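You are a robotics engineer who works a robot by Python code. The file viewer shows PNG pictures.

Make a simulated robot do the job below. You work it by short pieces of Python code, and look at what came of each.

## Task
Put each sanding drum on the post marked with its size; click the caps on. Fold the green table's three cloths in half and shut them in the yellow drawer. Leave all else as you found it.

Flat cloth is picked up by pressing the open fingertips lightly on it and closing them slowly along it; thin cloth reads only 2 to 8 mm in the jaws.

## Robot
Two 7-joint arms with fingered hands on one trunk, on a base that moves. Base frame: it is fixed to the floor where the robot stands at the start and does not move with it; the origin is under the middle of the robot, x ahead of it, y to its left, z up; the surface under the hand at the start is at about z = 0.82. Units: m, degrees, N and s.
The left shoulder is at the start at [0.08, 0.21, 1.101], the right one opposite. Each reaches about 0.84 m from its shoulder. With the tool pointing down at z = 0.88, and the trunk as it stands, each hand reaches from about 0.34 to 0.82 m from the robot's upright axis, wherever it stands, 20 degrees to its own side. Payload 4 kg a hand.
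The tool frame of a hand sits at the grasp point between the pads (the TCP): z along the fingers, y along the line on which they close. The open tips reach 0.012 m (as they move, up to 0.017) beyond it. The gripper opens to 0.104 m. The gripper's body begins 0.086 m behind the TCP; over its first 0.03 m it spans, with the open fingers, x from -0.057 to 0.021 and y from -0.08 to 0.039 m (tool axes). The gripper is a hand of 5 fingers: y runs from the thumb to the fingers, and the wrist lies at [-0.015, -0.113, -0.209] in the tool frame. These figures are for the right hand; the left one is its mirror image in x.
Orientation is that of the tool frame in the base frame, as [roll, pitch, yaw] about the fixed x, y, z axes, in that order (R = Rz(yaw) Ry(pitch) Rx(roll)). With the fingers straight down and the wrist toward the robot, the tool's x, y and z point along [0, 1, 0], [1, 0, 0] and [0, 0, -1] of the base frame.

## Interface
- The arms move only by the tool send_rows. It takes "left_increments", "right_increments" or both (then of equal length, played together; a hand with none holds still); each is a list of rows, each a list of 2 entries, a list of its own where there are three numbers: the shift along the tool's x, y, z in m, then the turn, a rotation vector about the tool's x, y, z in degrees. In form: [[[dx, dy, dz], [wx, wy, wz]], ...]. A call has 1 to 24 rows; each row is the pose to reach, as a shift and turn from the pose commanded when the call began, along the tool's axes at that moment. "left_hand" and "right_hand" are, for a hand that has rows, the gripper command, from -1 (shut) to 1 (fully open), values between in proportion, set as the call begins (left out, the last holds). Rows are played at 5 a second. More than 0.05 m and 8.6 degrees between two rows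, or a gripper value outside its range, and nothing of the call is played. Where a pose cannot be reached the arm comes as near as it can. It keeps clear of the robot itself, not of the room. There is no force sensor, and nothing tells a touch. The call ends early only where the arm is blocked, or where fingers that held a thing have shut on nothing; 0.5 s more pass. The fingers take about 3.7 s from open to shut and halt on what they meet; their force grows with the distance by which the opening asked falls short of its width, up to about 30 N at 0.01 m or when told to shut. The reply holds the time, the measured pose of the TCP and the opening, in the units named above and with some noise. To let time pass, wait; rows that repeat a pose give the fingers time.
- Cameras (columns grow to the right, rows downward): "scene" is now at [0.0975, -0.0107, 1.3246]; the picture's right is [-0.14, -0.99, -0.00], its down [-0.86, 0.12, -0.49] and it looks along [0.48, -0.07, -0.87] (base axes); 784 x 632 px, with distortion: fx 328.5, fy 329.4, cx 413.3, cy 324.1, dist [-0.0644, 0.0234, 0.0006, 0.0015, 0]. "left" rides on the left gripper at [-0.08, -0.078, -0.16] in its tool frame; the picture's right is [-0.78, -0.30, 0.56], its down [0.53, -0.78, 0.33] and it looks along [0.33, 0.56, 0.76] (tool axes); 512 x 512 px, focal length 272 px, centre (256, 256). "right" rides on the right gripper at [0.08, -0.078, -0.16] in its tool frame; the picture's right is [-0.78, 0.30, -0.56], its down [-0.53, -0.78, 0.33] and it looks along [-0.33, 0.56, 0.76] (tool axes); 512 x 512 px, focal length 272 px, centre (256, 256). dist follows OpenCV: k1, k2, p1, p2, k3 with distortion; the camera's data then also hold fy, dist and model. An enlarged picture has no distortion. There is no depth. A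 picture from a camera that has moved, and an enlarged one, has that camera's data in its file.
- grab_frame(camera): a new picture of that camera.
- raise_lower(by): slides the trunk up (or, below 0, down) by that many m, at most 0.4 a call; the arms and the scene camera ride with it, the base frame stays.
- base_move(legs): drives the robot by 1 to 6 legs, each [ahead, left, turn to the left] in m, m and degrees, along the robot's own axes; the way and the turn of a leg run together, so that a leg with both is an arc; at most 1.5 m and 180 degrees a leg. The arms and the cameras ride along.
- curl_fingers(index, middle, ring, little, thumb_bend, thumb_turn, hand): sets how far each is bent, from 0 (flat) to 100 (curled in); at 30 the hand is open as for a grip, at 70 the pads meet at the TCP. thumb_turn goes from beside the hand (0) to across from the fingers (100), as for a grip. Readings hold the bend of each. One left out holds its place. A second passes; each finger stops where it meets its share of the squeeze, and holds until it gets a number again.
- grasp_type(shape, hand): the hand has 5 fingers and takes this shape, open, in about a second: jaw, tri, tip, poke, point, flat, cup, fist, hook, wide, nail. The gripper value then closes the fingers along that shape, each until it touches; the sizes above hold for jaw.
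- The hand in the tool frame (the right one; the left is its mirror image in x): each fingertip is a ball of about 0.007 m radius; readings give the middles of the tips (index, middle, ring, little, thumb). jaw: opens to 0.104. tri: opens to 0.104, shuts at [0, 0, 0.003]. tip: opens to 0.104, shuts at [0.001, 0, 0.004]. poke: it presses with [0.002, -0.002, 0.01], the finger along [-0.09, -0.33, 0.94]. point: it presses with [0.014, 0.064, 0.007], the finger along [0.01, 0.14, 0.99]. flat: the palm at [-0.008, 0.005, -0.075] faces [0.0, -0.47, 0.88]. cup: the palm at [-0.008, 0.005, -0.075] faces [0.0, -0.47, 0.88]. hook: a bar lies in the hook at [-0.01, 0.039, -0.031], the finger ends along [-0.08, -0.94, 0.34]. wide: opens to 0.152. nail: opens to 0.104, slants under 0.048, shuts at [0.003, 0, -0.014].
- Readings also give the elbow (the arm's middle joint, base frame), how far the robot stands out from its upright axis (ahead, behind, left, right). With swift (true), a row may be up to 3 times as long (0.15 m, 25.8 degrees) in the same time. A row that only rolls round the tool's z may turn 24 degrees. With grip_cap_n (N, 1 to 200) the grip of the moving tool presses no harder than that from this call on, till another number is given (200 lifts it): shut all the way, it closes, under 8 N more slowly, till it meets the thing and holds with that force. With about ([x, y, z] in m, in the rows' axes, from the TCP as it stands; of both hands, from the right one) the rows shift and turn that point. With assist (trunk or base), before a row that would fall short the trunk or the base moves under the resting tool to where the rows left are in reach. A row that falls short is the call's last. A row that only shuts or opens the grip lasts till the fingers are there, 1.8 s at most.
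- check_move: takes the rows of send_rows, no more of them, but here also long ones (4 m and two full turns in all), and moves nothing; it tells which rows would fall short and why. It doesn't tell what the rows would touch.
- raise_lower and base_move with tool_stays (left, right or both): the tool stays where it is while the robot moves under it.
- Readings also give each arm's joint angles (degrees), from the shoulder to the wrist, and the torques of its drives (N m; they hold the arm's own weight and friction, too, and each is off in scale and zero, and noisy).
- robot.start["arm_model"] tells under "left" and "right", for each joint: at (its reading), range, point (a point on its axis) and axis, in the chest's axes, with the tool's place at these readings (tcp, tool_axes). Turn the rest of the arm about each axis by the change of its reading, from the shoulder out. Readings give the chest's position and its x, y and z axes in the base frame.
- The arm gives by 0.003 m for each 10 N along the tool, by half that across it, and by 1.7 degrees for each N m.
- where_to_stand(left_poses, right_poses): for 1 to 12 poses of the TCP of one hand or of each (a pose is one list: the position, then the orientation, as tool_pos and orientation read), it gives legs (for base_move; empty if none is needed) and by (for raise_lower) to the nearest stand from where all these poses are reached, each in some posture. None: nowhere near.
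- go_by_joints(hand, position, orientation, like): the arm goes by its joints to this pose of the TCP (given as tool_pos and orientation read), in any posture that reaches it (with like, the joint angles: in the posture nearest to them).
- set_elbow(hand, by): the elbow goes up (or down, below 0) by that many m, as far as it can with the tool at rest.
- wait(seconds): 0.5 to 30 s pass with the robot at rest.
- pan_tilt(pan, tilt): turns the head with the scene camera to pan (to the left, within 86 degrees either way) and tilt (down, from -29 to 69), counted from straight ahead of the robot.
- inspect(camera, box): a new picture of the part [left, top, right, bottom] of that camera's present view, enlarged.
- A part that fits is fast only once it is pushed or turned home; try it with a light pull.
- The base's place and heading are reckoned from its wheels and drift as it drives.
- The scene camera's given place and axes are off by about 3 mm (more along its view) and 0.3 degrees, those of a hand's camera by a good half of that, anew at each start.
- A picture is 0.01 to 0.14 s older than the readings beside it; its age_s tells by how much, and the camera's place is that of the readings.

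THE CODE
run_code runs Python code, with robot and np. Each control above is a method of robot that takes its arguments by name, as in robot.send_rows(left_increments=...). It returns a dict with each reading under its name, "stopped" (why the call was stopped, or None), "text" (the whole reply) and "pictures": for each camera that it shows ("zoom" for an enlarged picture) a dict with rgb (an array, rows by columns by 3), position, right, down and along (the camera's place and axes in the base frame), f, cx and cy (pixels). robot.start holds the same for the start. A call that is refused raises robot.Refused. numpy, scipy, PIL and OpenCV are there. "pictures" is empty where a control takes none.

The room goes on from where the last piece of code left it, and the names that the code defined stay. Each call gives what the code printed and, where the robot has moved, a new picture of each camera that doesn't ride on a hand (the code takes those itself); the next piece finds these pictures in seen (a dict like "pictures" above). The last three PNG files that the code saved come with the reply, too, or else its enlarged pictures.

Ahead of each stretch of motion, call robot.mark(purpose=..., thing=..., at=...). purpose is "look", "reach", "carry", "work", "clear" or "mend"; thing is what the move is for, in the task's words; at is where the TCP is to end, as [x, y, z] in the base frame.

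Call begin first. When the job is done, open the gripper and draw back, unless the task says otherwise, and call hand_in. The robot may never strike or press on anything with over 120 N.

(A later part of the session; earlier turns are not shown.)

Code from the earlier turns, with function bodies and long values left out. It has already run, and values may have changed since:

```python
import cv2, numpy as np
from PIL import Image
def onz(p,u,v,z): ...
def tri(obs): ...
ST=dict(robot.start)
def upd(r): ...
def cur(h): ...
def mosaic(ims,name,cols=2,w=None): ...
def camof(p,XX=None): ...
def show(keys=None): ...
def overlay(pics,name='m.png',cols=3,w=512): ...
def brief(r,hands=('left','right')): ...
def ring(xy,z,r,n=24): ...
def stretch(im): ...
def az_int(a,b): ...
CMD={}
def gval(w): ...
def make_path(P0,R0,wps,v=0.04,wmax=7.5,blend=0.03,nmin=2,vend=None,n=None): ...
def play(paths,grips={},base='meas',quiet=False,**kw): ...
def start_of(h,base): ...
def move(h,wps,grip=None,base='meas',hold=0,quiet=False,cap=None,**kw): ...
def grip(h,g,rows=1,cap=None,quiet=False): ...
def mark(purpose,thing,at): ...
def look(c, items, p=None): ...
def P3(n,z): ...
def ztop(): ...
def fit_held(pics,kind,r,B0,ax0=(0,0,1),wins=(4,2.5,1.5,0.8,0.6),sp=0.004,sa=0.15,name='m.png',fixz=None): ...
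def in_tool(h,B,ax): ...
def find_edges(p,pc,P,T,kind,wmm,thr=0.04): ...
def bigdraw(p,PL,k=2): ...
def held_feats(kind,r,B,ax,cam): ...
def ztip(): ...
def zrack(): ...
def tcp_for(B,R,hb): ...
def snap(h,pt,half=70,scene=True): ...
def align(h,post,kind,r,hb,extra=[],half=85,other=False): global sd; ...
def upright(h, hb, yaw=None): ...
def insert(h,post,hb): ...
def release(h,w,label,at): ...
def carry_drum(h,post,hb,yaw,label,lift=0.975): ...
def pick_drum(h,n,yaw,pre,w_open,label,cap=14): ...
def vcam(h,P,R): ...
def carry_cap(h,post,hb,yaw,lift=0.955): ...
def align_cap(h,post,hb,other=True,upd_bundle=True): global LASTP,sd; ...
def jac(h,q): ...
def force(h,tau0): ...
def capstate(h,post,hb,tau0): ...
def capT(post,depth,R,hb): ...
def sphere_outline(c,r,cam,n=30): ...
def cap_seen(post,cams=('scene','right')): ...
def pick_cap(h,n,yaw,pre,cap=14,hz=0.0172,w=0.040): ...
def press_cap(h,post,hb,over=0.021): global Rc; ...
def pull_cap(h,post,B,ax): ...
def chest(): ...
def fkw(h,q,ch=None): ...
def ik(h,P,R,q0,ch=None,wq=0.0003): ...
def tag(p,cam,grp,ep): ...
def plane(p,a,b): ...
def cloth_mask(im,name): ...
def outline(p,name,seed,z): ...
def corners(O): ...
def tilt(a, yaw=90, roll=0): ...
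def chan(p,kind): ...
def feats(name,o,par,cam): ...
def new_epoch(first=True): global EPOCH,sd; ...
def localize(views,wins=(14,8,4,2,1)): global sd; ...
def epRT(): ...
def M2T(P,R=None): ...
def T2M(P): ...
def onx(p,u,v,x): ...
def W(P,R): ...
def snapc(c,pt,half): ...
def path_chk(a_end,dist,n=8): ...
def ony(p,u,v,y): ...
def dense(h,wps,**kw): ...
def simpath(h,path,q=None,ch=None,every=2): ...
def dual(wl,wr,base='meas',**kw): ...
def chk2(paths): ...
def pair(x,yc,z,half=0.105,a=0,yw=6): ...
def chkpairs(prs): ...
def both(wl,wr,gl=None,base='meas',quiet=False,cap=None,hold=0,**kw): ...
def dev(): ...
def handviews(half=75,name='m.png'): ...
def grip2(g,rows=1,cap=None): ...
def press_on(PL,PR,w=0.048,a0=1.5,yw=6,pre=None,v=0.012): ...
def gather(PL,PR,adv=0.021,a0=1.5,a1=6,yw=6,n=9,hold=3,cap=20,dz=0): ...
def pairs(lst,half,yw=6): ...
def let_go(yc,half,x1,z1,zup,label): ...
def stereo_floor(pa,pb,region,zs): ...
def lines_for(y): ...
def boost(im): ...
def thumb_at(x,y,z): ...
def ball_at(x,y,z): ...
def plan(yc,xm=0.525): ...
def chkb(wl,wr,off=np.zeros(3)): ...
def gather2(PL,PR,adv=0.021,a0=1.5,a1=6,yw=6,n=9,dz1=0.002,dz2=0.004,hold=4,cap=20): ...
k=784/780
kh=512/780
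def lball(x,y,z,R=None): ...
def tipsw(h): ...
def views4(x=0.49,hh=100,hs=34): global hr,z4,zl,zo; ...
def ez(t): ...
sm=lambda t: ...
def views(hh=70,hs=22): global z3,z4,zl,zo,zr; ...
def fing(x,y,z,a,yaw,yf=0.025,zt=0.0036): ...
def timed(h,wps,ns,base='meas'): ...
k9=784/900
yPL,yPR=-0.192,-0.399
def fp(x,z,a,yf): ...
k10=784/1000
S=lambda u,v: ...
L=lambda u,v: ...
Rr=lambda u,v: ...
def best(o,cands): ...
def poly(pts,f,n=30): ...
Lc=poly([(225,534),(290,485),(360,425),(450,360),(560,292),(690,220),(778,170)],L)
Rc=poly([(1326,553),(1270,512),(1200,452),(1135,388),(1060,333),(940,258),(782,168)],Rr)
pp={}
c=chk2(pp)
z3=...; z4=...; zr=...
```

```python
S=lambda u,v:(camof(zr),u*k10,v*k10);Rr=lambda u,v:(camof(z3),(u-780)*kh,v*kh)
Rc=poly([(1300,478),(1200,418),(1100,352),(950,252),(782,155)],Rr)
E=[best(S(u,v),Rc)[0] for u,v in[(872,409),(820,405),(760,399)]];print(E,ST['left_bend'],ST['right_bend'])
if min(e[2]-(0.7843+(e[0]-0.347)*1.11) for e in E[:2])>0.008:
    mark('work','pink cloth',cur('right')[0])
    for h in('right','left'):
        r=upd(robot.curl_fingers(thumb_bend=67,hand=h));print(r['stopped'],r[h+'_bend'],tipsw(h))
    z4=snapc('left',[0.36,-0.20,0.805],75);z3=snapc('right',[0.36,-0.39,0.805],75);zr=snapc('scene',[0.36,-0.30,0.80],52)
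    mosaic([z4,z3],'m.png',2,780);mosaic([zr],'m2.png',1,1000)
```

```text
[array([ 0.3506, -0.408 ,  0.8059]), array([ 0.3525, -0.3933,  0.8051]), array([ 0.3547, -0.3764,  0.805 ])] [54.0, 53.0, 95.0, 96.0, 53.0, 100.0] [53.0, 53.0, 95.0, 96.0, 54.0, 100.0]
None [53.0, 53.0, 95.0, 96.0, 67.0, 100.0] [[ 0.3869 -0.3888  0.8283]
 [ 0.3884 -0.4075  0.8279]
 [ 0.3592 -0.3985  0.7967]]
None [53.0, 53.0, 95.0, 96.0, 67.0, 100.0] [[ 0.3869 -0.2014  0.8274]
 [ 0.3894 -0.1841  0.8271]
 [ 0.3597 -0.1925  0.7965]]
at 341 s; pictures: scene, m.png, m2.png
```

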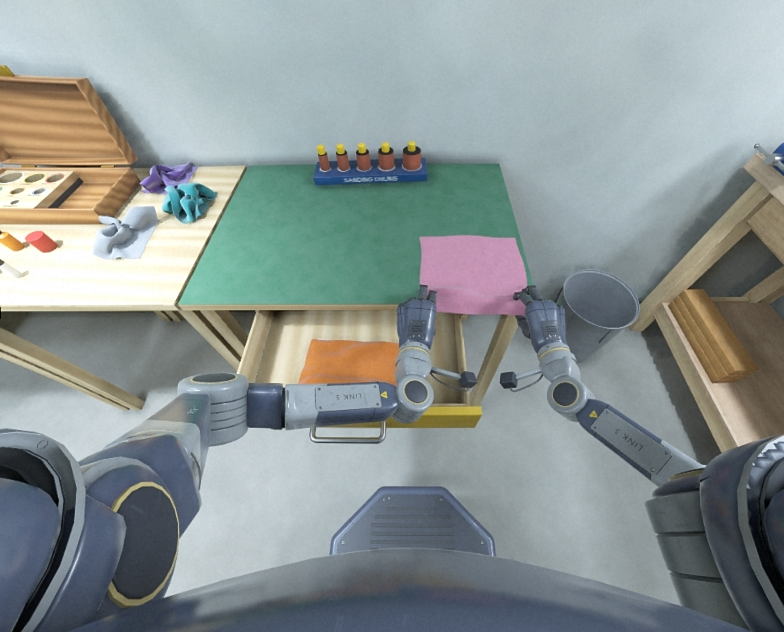

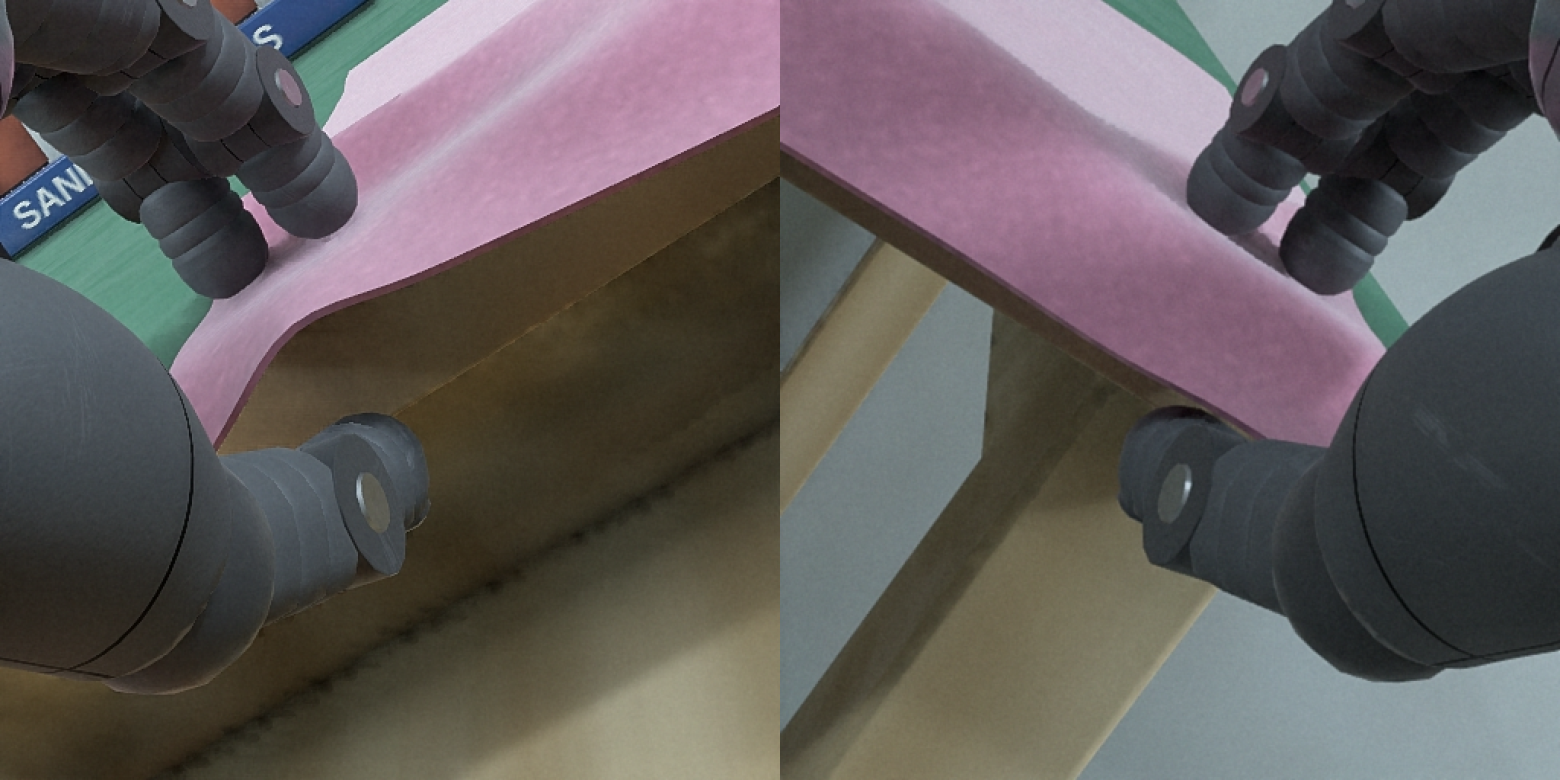

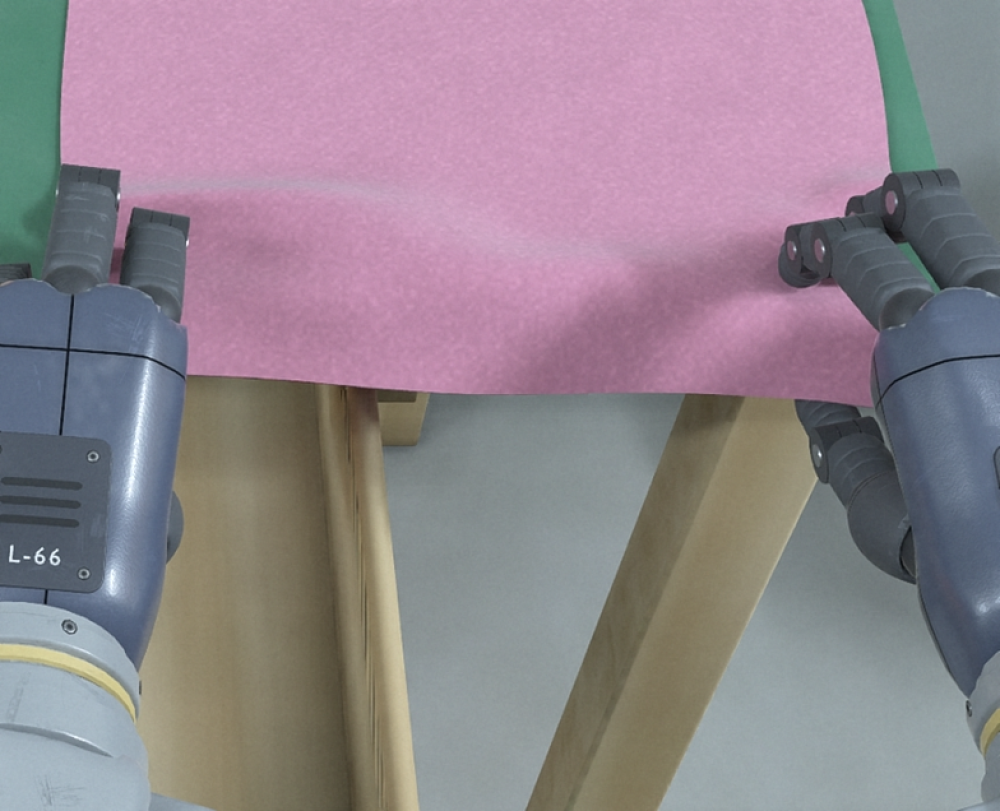

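```python
yy=dict(left=T2M(CMD['left'][0])[1],right=T2M(CMD['right'][0])[1]);yw=dict(left=85,right=95)
mark('work','pink cloth',M2T([0.367,yy['right'],0.840]))
pp={h:[W([x,yy[h],z],tilt(48,yw[h])) for x,z in[(0.3675,0.811),(0.3675,0.820),(0.3675,0.829)]] for h in yy}
r=play(pp,{},'meas',True);print(r['stopped'])
pp={h:[W([x,yy[h],z],tilt(48,yw[h])) for x,z in[(0.3675,0.835),(0.3675,0.839),(0.3675,0.840)]+[(0.3675,0.840)]*6] for h in yy}
r=play(pp,{'left':-1,'right':-1},'cmd',True,grip_cap_n=16);print(r['stopped']);dev();print(ST['left_bend'],ST['right_bend'])
views(55,22)
```

```text
None
None
  left model pos [ 0.3698 -0.1896  0.8357] cmd-meas [-2.2852 -0.506   4.3   ] w 0.0 tips [[-0.0097, 0.0019, 0.0035], [0.007, 0.0039, 0.0044], [0.0009, -0.0059, 0.0044]] F [-12.8   6.6  -0.6]
  right model pos [ 0.3697 -0.4016  0.8354] cmd-meas [-2.2038  0.6481  4.6   ] w 0.0 tips [[0.0082, 0.0055, 0.0046], [-0.0116, 0.0026, 0.0044], [-0.0004, -0.0021, 0.0041]] F [14.6  7.8 -1.7]
[70.0, 70.0, 97.0, 98.0, 70.0, 100.0] [68.0, 71.0, 97.0, 98.0, 32.0, 100.0]
at 345 s; pictures: scene, m.png
```

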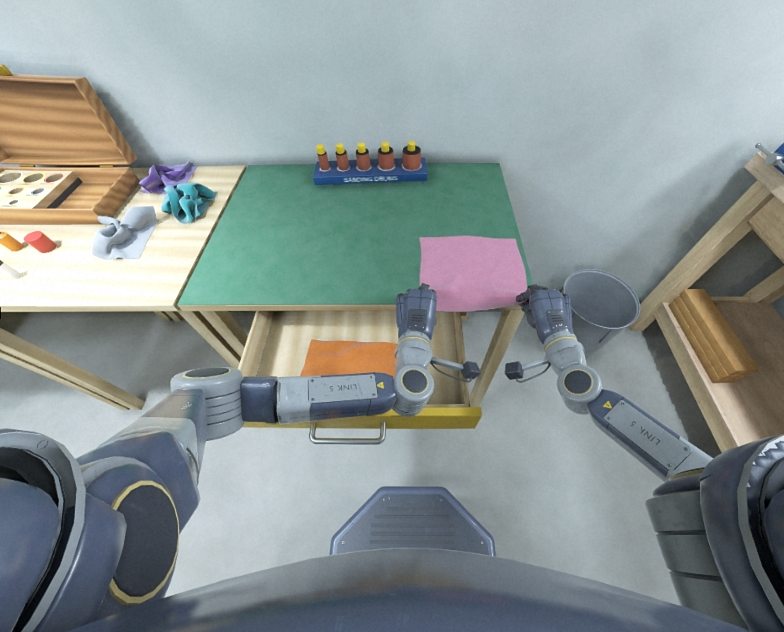

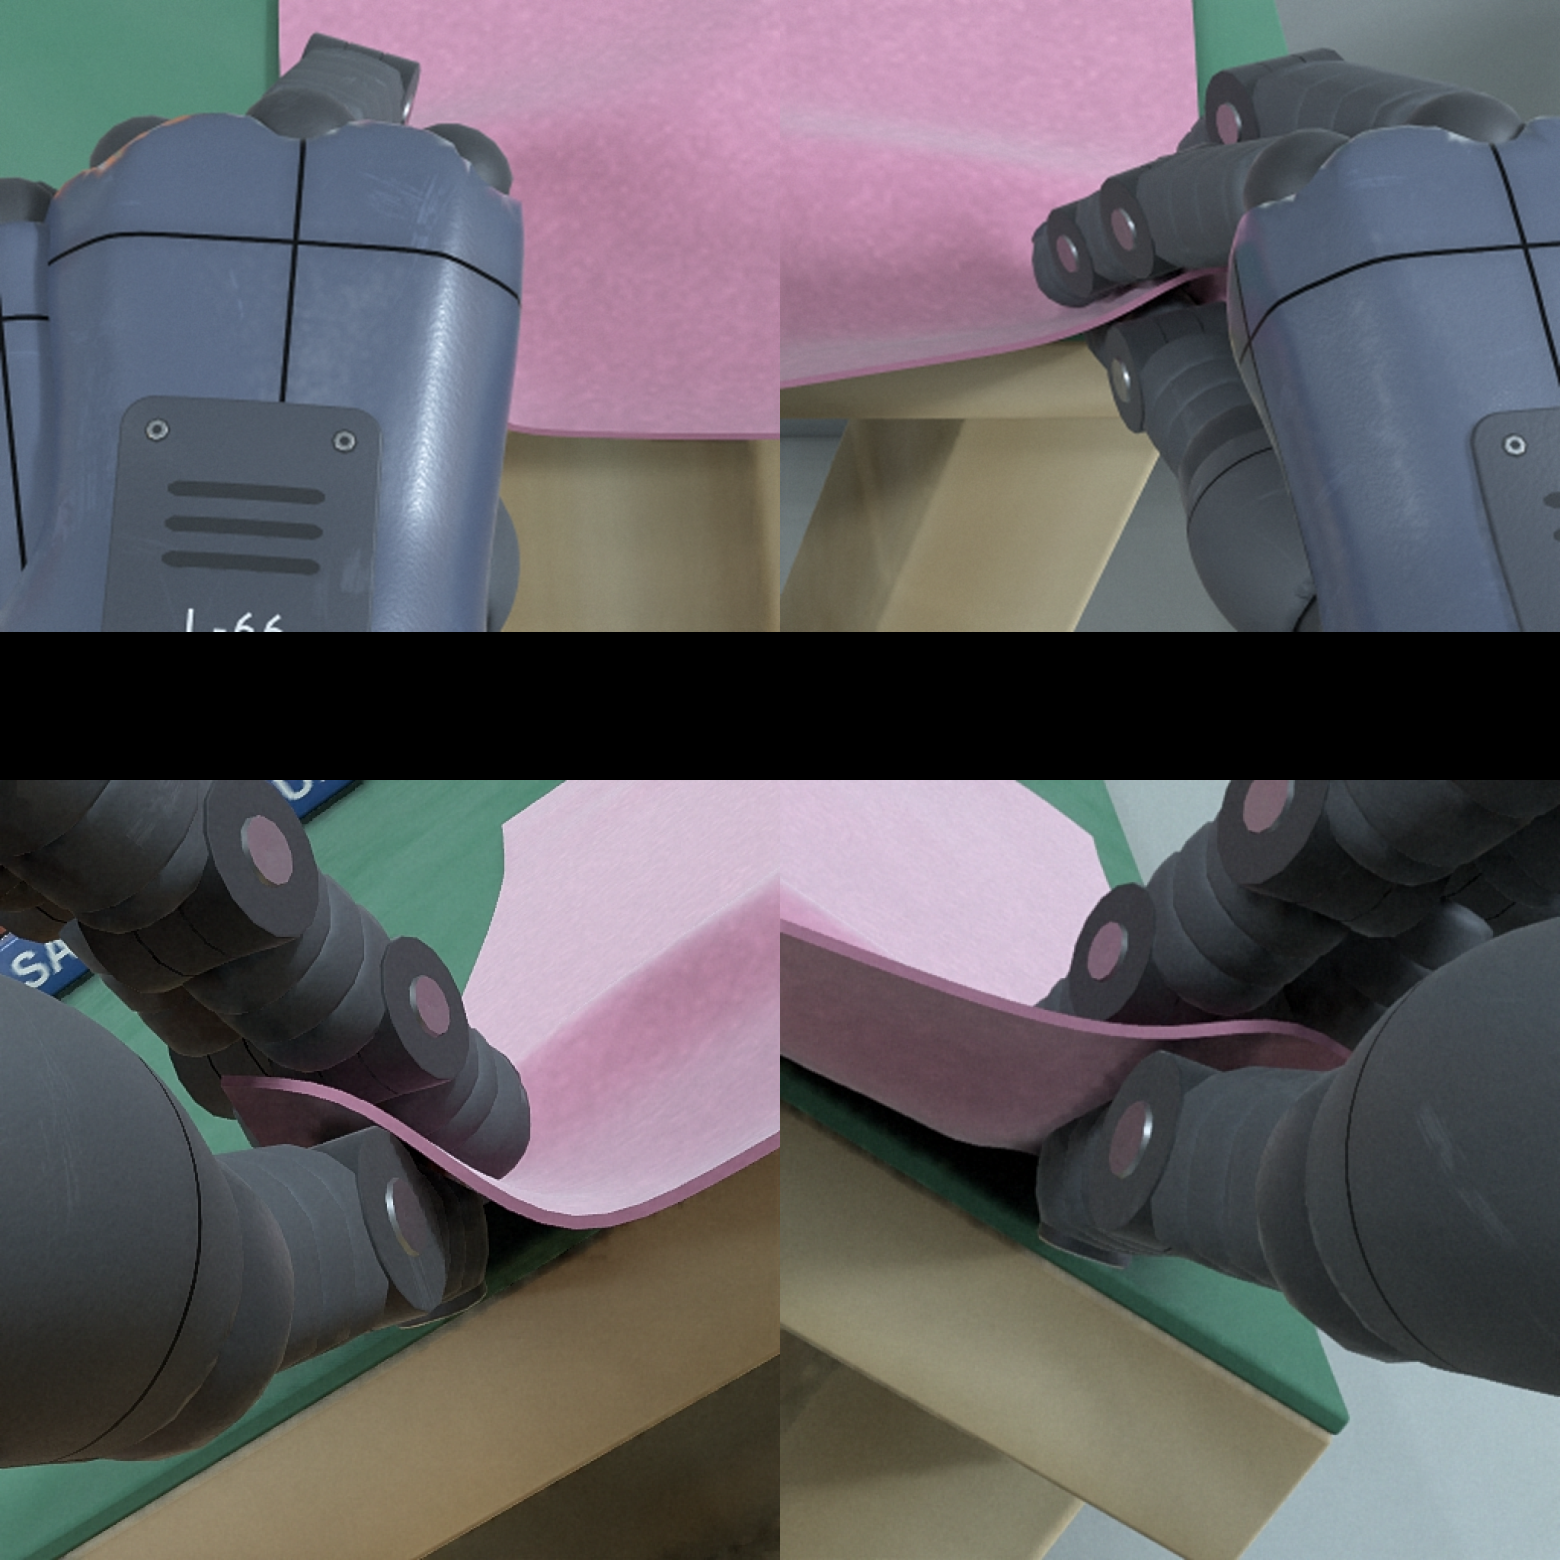

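```python
CMD.clear()
HP=0.1065
lift=[(0.376,-0.2955,0.905,38),(0.380,-0.292,1.0,27),(0.352,-0.255,1.062,21),(0.30,-0.12,1.058,16),(0.255,-0.042,1.032,11),(0.226,-0.036,0.998,7)]
wl,wr=pairs(lift,HP,5.5)
ns=[4,4,4,5,5,5]
pp={'left':timed('left',wl,ns),'right':timed('right',wr,ns)}
c=chk2({h:p[:24] for h,p in pp.items()});c2=chkb(wl,wr);print(c,c2)
if c==c2==['every row is in reach']:
    mark('carry','pink cloth',wr[-1][0])
    r=play(pp,{},'meas');dev()
    hl=snapc('left',None,None);hr=snapc('right',None,None);zo=snapc('scene',[0.22,-0.03,0.85],120);mosaic([hl,hr],'m.png',2,780);mosaic([zo],'m2.png',1,900)
```

```text
["right hand would fall short: row 9 (row 9: the arm would meet the robot's body; short by 0.009 m and 1.0 degrees; another posture of the arm reaches the last pose; with assist the robot looks for a place from which the rows are in reach)"] ['every row is in reach']
at 345 s; pictures: scene
```

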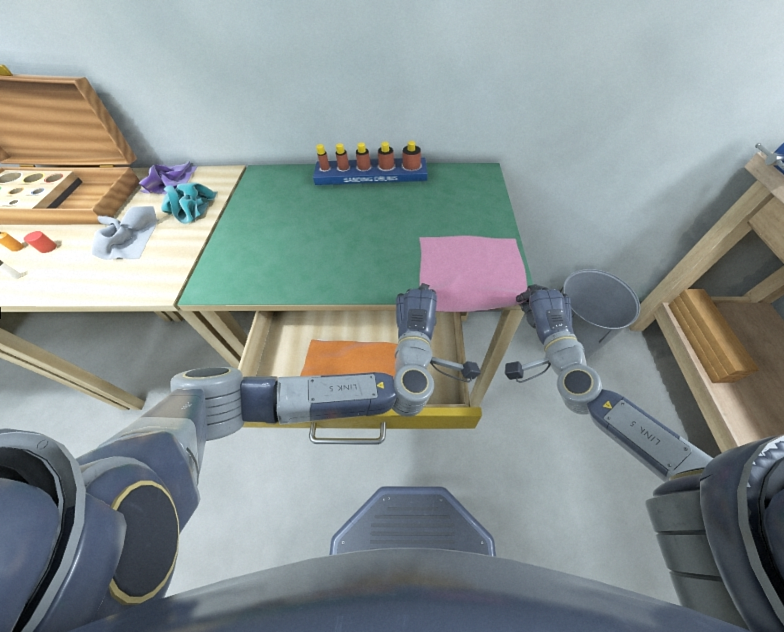

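```python
print(ST['right_joint angles'],ST['left_joint angles'])
for lift in([(0.385,-0.288,0.905,38),(0.395,-0.255,1.0,28),(0.36,-0.19,1.058,22),(0.30,-0.09,1.055,16),(0.255,-0.04,1.03,11),(0.226,-0.036,0.998,7)],
            [(0.39,-0.2955,0.905,40),(0.42,-0.28,1.0,32),(0.385,-0.21,1.06,25),(0.31,-0.10,1.058,17),(0.255,-0.04,1.03,11),(0.226,-0.036,0.998,7)],
            [(0.376,-0.2955,0.905,42),(0.380,-0.285,1.0,38),(0.352,-0.22,1.06,30),(0.30,-0.10,1.058,18),(0.255,-0.04,1.03,11),(0.226,-0.036,0.998,7)]):
    wl,wr=pairs(lift,HP,5.5);ns=[4,4,4,4,4,4]
    pp={'left':timed('left',wl,ns),'right':timed('right',wr,ns)};print(chk2(pp))
q=simpath('right',pp['right'],every=3)
```

```text
[89.5, 47.5, -124.6, 98.1, -73.9, -28.4, 119.3] [19.5, 41.4, -105.4, 85.8, -47.1, -73.9, 102.5]
['every row is in reach']
['every row is in reach']
['every row is in reach']
   2 [ 0.372 -0.4    0.883] [  82.   60. -121.  107.  -47.  -33.  106.] 0.0 elb [-0.07  -0.628  1.031]
   5 [ 0.376 -0.397  0.953] [  75.   78. -115.  115.  -21.  -39.  100.] 0.0 elb [-0.032 -0.653  1.118]
   8 [ 0.375 -0.381  1.02 ] [  69.   97. -107.  121.    4.  -43.   98.] 0.0 elb [-0.004 -0.648  1.214]
   11 [ 0.35  -0.324  1.06 ] [ 60. 113. -98. 126.  29. -52.  98.] 0.0 elb [ 0.029 -0.612  1.29 ]
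   14 [ 0.312 -0.23   1.059] [ 38. 120. -94. 124.  51. -67.  99.] 0.0 elb [ 0.102 -0.541  1.321]
   17 [ 0.275 -0.165  1.047] [ 21. 120. -95. 119.  61. -77. 103.] 0.0 elb [ 0.145 -0.476  1.322]
   20 [ 0.244 -0.142  1.021] [ 13. 117. -98. 119.  64. -80. 107.] 0.0 elb [ 0.164 -0.445  1.311]
   23 [ 0.225 -0.14   0.998] [  11.  115. -100.  120.   64.  -81.  110.] 0.0 elb [ 0.173 -0.434  1.3  ]
at 345 s; pictures: scene
```

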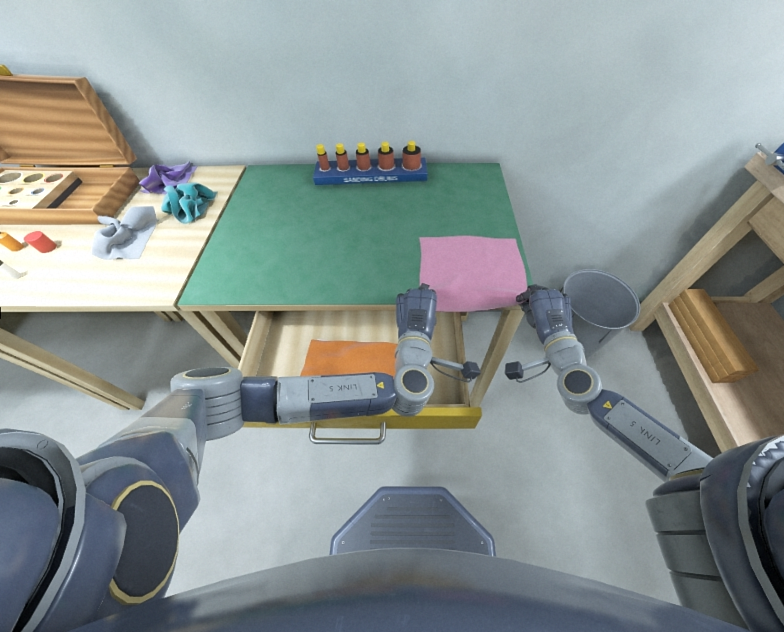

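```python
lift=[(0.385,-0.294,0.905,41),(0.40,-0.28,1.0,35),(0.37,-0.215,1.06,27),(0.305,-0.10,1.058,17),(0.255,-0.04,1.03,11),(0.226,-0.036,0.998,7)]
wl,wr=pairs(lift,HP,5.5);ns=[4,4,4,4,4,4]
pp={'left':timed('left',wl,ns),'right':timed('right',wr,ns)};c=chk2(pp);print(c)
if c==['every row is in reach']:
    mark('carry','pink cloth',wr[-1][0])
    r=play(pp,{},'meas');dev()
    hl=snapc('left',None,None);hr=snapc('right',None,None);zo=snapc('scene',[0.22,-0.03,0.85],120);mosaic([hl,hr],'m.png',2,780);mosaic([zo],'m2.png',1,900)
```

```text
['every row is in reach']
t 351.5 stopped None
  left [0.2258, 0.0718, 0.9992] [173.1, 0.1, 84.4] w 0.0 elb [-0.021, 0.28, 0.979] q [69.7, 52.1, -61.5, 137.5, 47.2, -100.3, 32.2]
  right [0.2255, -0.1398, 0.9988] [172.9, 0.1, 95.1] w 0.0 elb [0.195, -0.446, 1.222] q [12.1, 99.8, -90.0, 120.4, 55.3, -95.2, 102.4]
  left model pos [0.2258 0.069  0.9992] cmd-meas [ 0.1991  1.5166 -1.2   ] w 0.0 tips [[-0.0082, 0.0027, 0.0035], [0.0057, 0.0052, 0.0052], [0.0007, -0.005, 0.004]] F [ 12.7  -4.2 -18.5]
  right model pos [ 0.2266 -0.1426  0.9988] cmd-meas [-0.6309  0.1196 -0.8   ] w 0.0 tips [[0.0109, 0.0068, 0.0049], [-0.0071, 0.0024, 0.0047], [0.002, -0.0019, 0.0044]] F [ 15.9  10.9 -15.5]
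at 352 s; pictures: scene, m.png, m2.png
```

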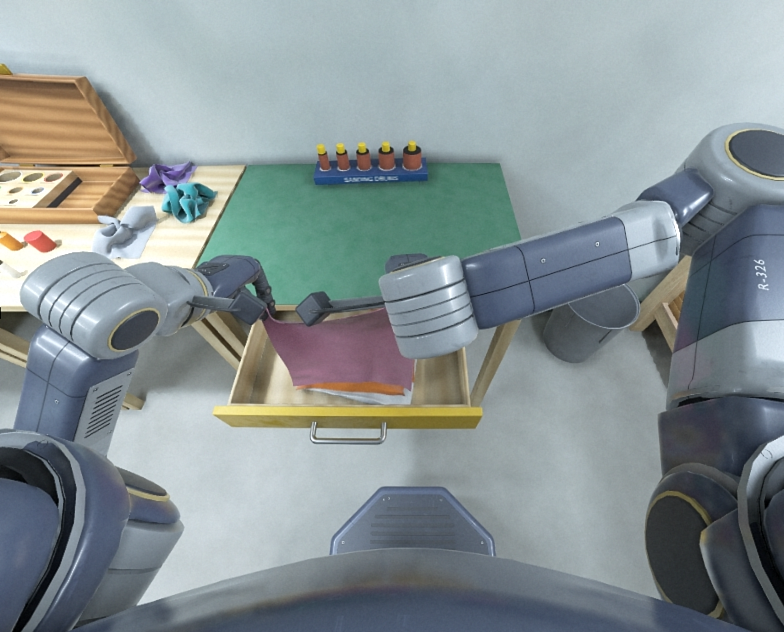

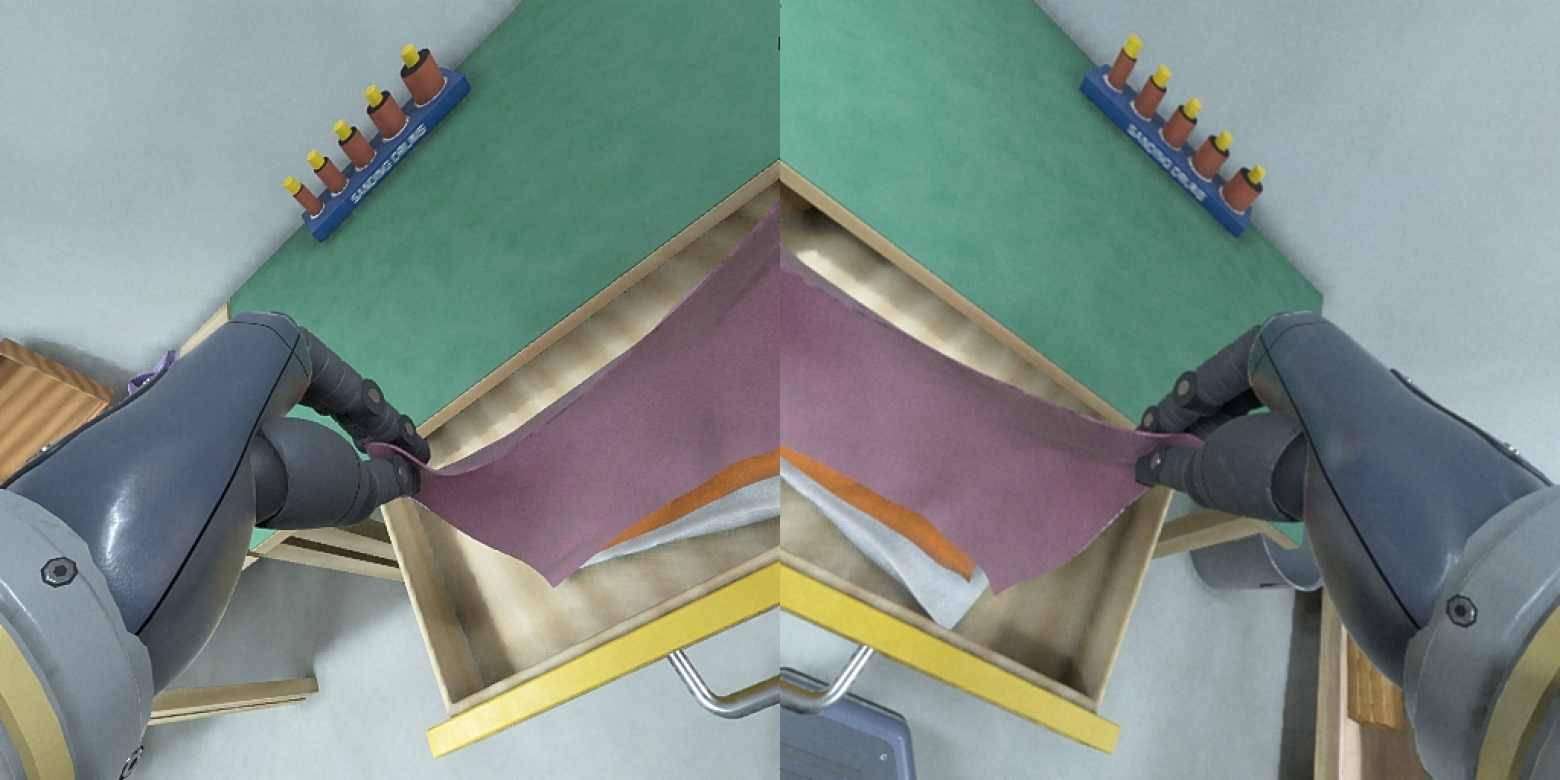

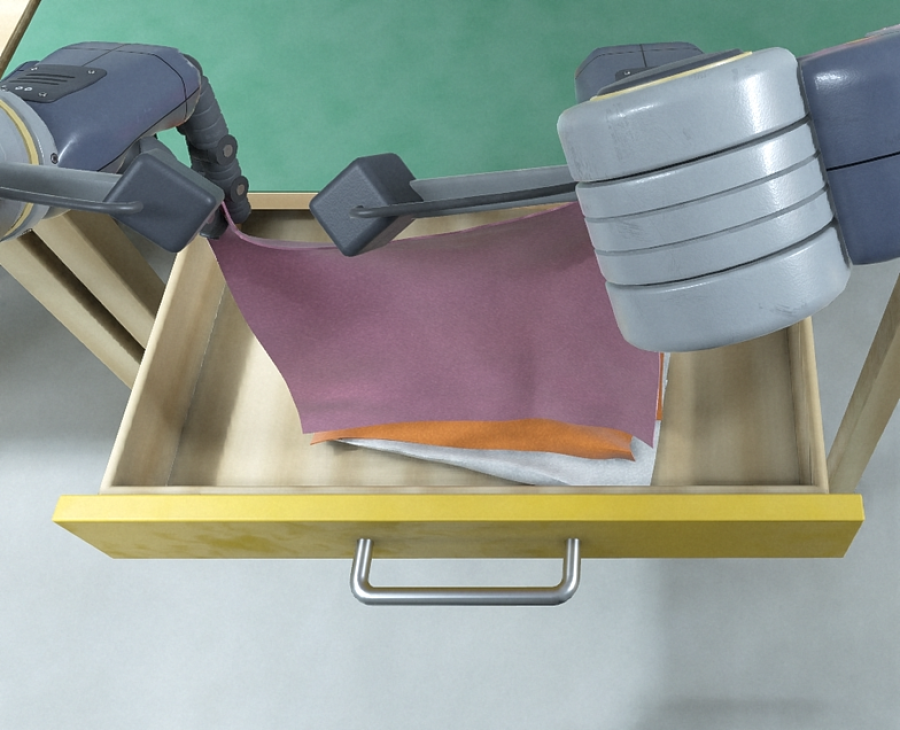

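```python
import inspect as _i
sc=snapc('scene',None,None);hl=snapc('left',None,None);hr=snapc('right',None,None)
zo=snapc('scene',[0.25,-0.036,0.84],130)
print(zo['rgb'].shape)
Image.fromarray(cv2.resize(zo['rgb'],(900,int(900*zo['rgb'].shape[0]/zo['rgb'].shape[1])))).save('a.png')
mosaic([hl,hr],'b.png',2,780)
Image.fromarray(sc['rgb']).save('c.png')
print(T2M(cur('left')[0]),T2M(cur('right')[0]))
```

```text
(636, 784, 3)
[0.2258 0.069  0.9992] [ 0.2266 -0.1426  0.9988]
at 352 s; pictures: a.png, b.png, c.png
```

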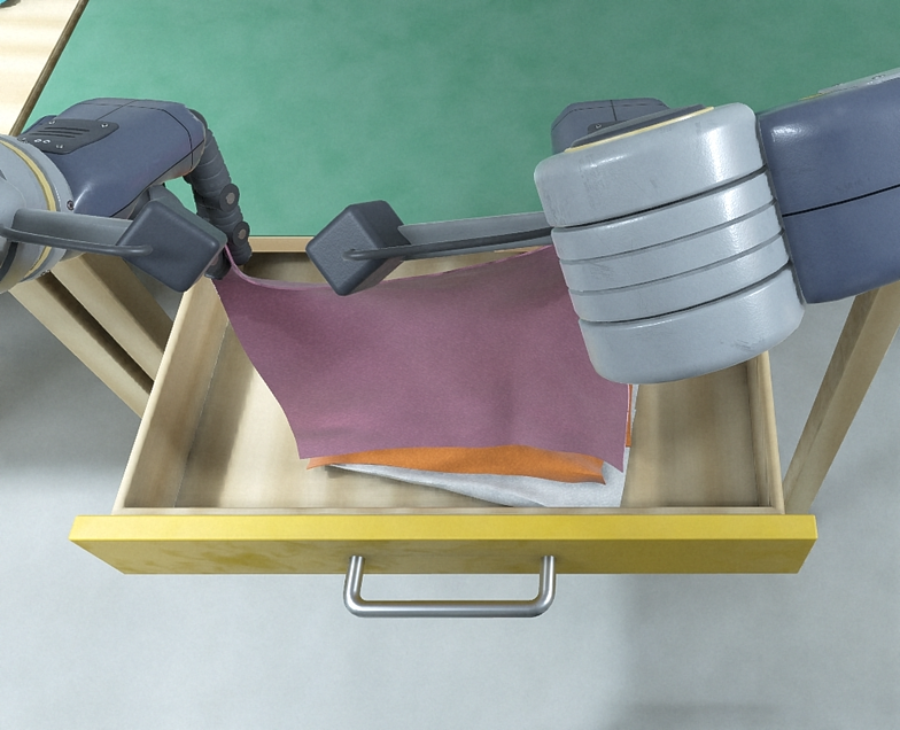

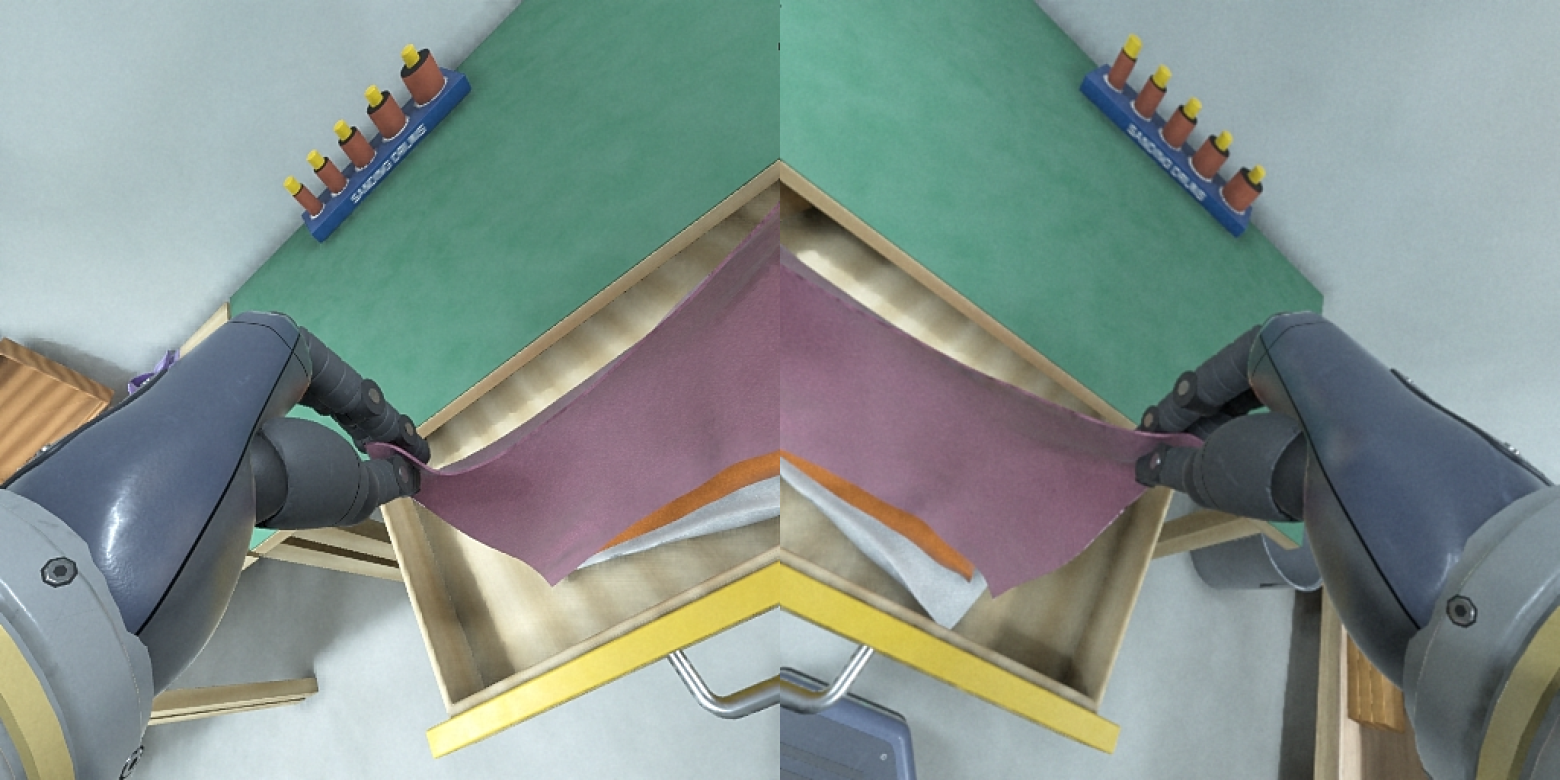

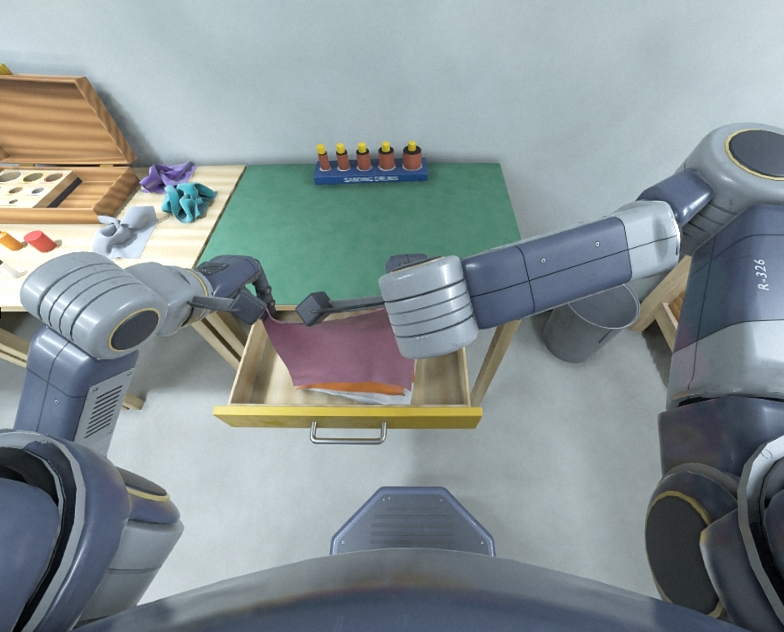

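```python
cz,cl,cr=camof(zo),camof(hl),camof(hr)
print('BL',tri([(cz,301*k9,459*k9),(cl,554*kh,588*kh)]))
print('BR',tri([(cz,622*k9,472*k9),(cr,(995-780)*kh,597*kh)]))
print('orange R',tri([(cz,606*k9,484*k9),(cr,(971-780)*kh,583*kh)]))
print('orange L',onz(cz,307*k9,469*k9,0.725),onz(cl,590*kh,556*kh,0.725))
print('white R',onz(cr,(951-780)*kh,628*kh,0.72),onz(cr,(987-780)*kh,580*kh,0.72))
print('mid bottom', onx(cz,470*k9,447*k9,0.225),onx(cz,470*k9,447*k9,0.21))
```

```text
BL (array([0.1956, 0.0845, 0.7813]), [0.0001545333838308742, 0.00015453338383096145])
BR (array([ 0.1897, -0.1541,  0.7732]), [0.0005998555047630522, 0.0005998555047630252])
orange R (array([ 0.1999, -0.1408,  0.7223]), [0.00022166975164697453, 0.0002216697516470158])
orange L [0.2108 0.0998 0.725 ] [0.215  0.0547 0.725 ]
white R [ 0.1655 -0.1472  0.72  ] [ 0.2084 -0.1522  0.72  ]
mid bottom [ 0.225  -0.0315  0.7366] [ 0.21  -0.038  0.771]
at 352 s; pictures: none, as the robot has not moved
```

```python
yc=-0.036
lay=[(0.224,yc,0.970,7),(0.236,yc,0.951,7),(0.286,yc,0.900,7),(0.338,yc,0.846,7)]
wl,wr=pairs(lay,HP,5.5);ns=[3,2,4,5]
pp={'left':timed('left',wl,ns),'right':timed('right',wr,ns)}
print(chk2(pp))
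lay2=[(0.303,yc,0.833,8),(0.272,yc,0.806,9),(0.255,yc,0.775,10),(0.252,yc,0.758,10)]
wl2,wr2=pairs(lay2,HP,5.5)
print(chkb(wl+wl2,wr+wr2))
```

```text
['every row is in reach']
['every row is in reach']
at 352 s; pictures: scene
```

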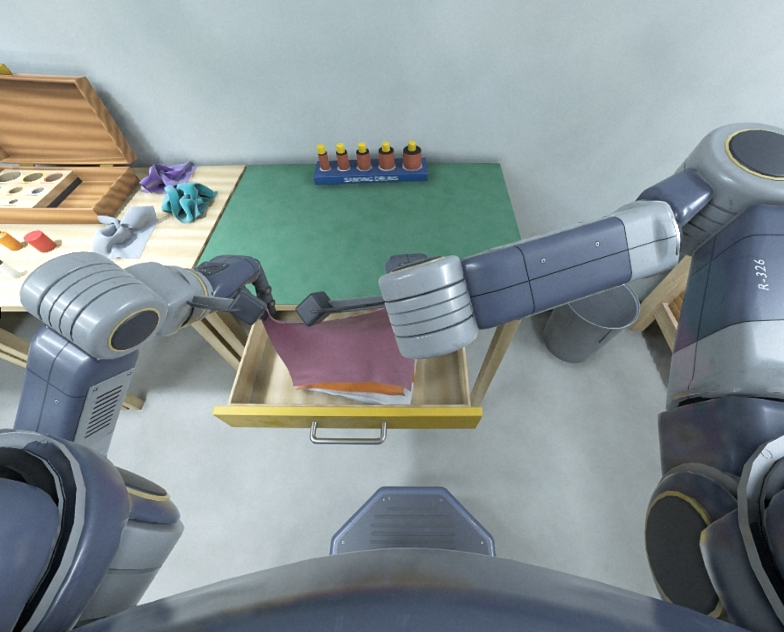

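```python
mark('work','pink cloth',wr[-1][0])
r=play(pp,{},'meas')
hl=snapc('left',None,None);hr=snapc('right',None,None)
zo=snapc('scene',[0.25,-0.036,0.76],110)
Image.fromarray(cv2.resize(zo['rgb'],(900,int(900*zo['rgb'].shape[0]/zo['rgb'].shape[1])))).save('a.png')
mosaic([hl,hr],'b.png',2,780)
print(T2M(cur('left')[0]),T2M(cur('right')[0]))
```

```text
t 355.7 stopped None
  left [0.3381, 0.0733, 0.8471] [172.8, -0.2, 84.3] w 0.0 elb [-0.048, 0.228, 0.927] q [71.3, 36.0, -82.7, 108.9, 23.7, -67.4, 19.4]
  right [0.3364, -0.1405, 0.8455] [172.9, 0.1, 95.1] w 0.0 elb [0.197, -0.45, 1.144] q [13.0, 83.4, -112.0, 96.3, 32.8, -69.1, 98.8]
[0.3381 0.0711 0.8471] [ 0.3375 -0.1427  0.8455]
at 356 s; pictures: scene, a.png, b.png
```

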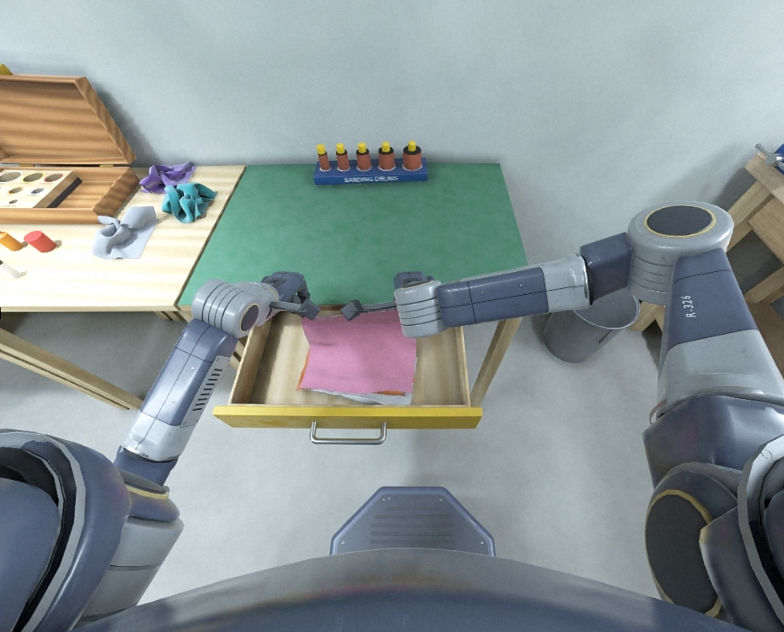

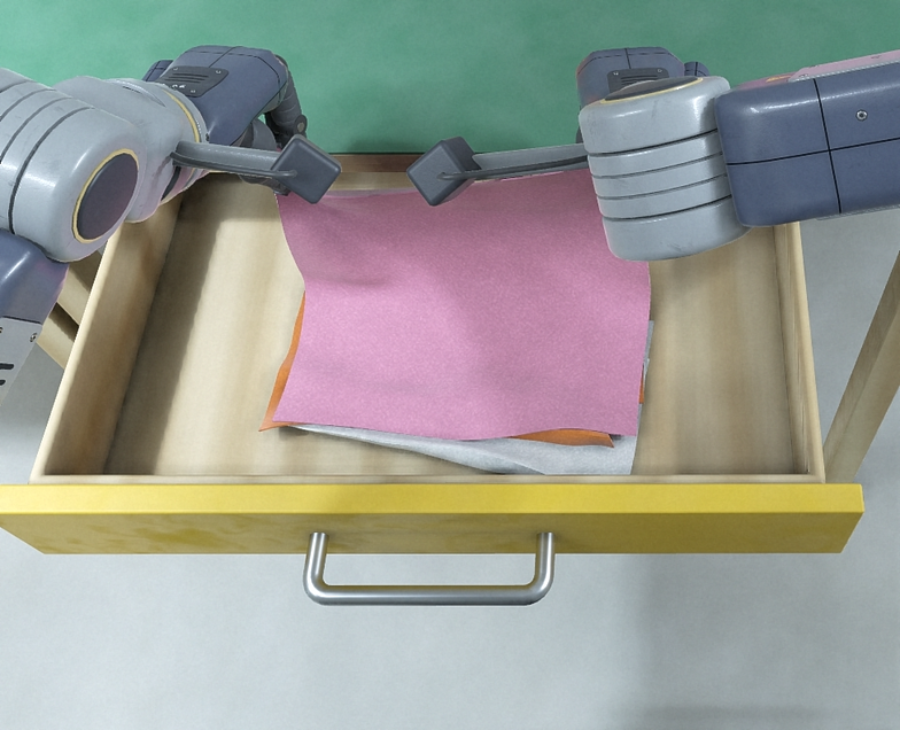

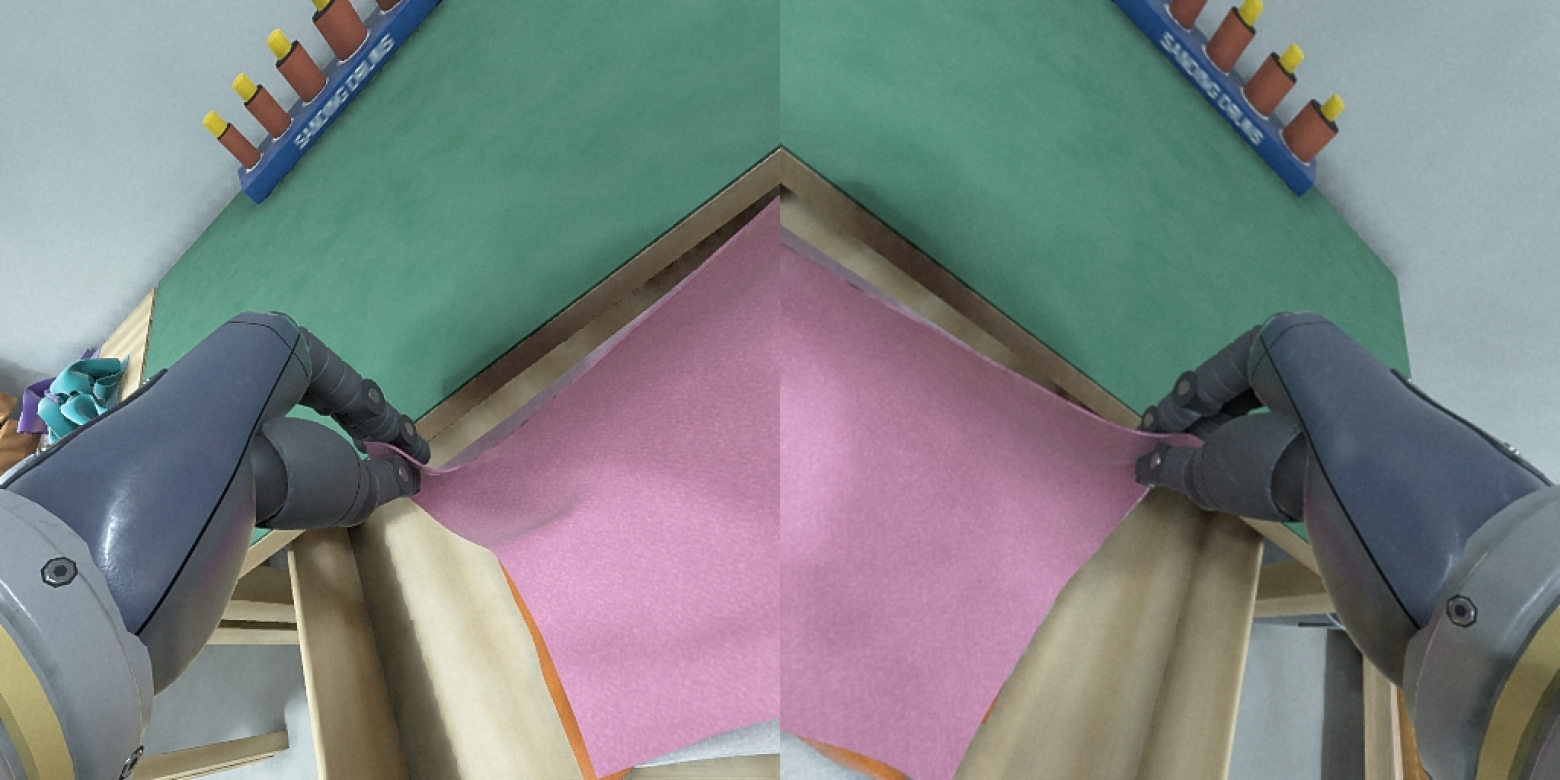

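```python
cz,cl,cr=camof(zo),camof(hl),camof(hr)
print('BL',tri([(cz,273*k9,421*k9),(cl,598*kh,779*kh)]))
for z in (0.728,0.738):
    print([np.round(onz(cz,u*k9,v*k9,z),4) for u,v in [(273,421),(370,432),(470,439),(550,431),(636,436)]])
print(onz(cr,5*kh,733*kh,0.735),onz(cr,125*kh,778*kh,0.735),onz(cl,778*kh,718*kh,0.735))
print(tipsw('left'),tipsw('right'))
```

```text
BL (array([0.2125, 0.0884, 0.7353]), [1.6046772681952745e-05, 1.6046772681954114e-05])
[array([0.2155, 0.0911, 0.728 ]), array([0.2078, 0.0241, 0.728 ]), array([ 0.2029, -0.0438,  0.728 ]), array([ 0.2087, -0.0973,  0.728 ]), array([ 0.2053, -0.1554,  0.728 ])]
[array([0.2114, 0.0874, 0.738 ]), array([0.2037, 0.0214, 0.738 ]), array([ 0.199 , -0.0455,  0.738 ]), array([ 0.2047, -0.0982,  0.738 ]), array([ 0.2013, -0.1554,  0.738 ])]
[ 0.2063 -0.0828  0.735 ] [ 0.2063 -0.1342  0.735 ] [0.2103 0.0091 0.735 ]
[[0.3404 0.0626 0.8439]
 [0.3444 0.0762 0.8426]
 [0.3337 0.0722 0.8425]] [[ 0.3438 -0.1312  0.8415]
 [ 0.3412 -0.1495  0.8411]
 [ 0.3355 -0.1394  0.8411]]
at 356 s; pictures: none, as the robot has not moved
```

```python
yc=-0.035
lay2=[(0.303,yc,0.834,8),(0.270,yc,0.807,9),(0.250,yc,0.776,10),(0.246,yc,0.759,10)]
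def pairs2(lst,half,yw,dx):
    return [W([x+dx,y+half,z],tilt(a,90-yw)) for x,y,z,a in lst],[W([x-dx,y-half,z],tilt(a,90+yw)) for x,y,z,a in lst]
wl,wr=pairs2(lay2,HP,5.5,0.004);ns=[4,3,3,3]
pp={'left':timed('left',wl,ns),'right':timed('right',wr,ns)}
c=chk2(pp);print(c)
if c==['every row is in reach']:
    mark('work','pink cloth',wr[-1][0])
    r=play(pp,{},'meas')
    hl=snapc('left',None,None);hr=snapc('right',None,None)
    zo=snapc('scene',[0.25,-0.036,0.76],110)
    Image.fromarray(cv2.resize(zo['rgb'],(900,int(900*zo['rgb'].shape[0]/zo['rgb'].shape[1])))).save('a.png')
    mosaic([hl,hr],'b.png',2,780)
    views(70,22)
    print(T2M(cur('left')[0]),T2M(cur('right')[0]))
```

```text
['every row is in reach']
t 358.8 stopped None
  left [0.2497, 0.0745, 0.7588] [170.4, 0.0, 83.9] w 0.0 elb [-0.145, 0.272, 0.969] q [101.6, 45.4, -128.1, 113.1, 6.3, -42.5, 39.9]
  right [0.2407, -0.1388, 0.7591] [170.4, 0.0, 95.5] w 0.0 elb [0.19, -0.422, 1.077] q [8.4, 69.5, -125.5, 101.6, 12.8, -79.2, 117.9]
[0.2497 0.0718 0.7588] [ 0.2418 -0.1415  0.7591]
at 359 s; pictures: scene, a.png, b.png, m.png
```

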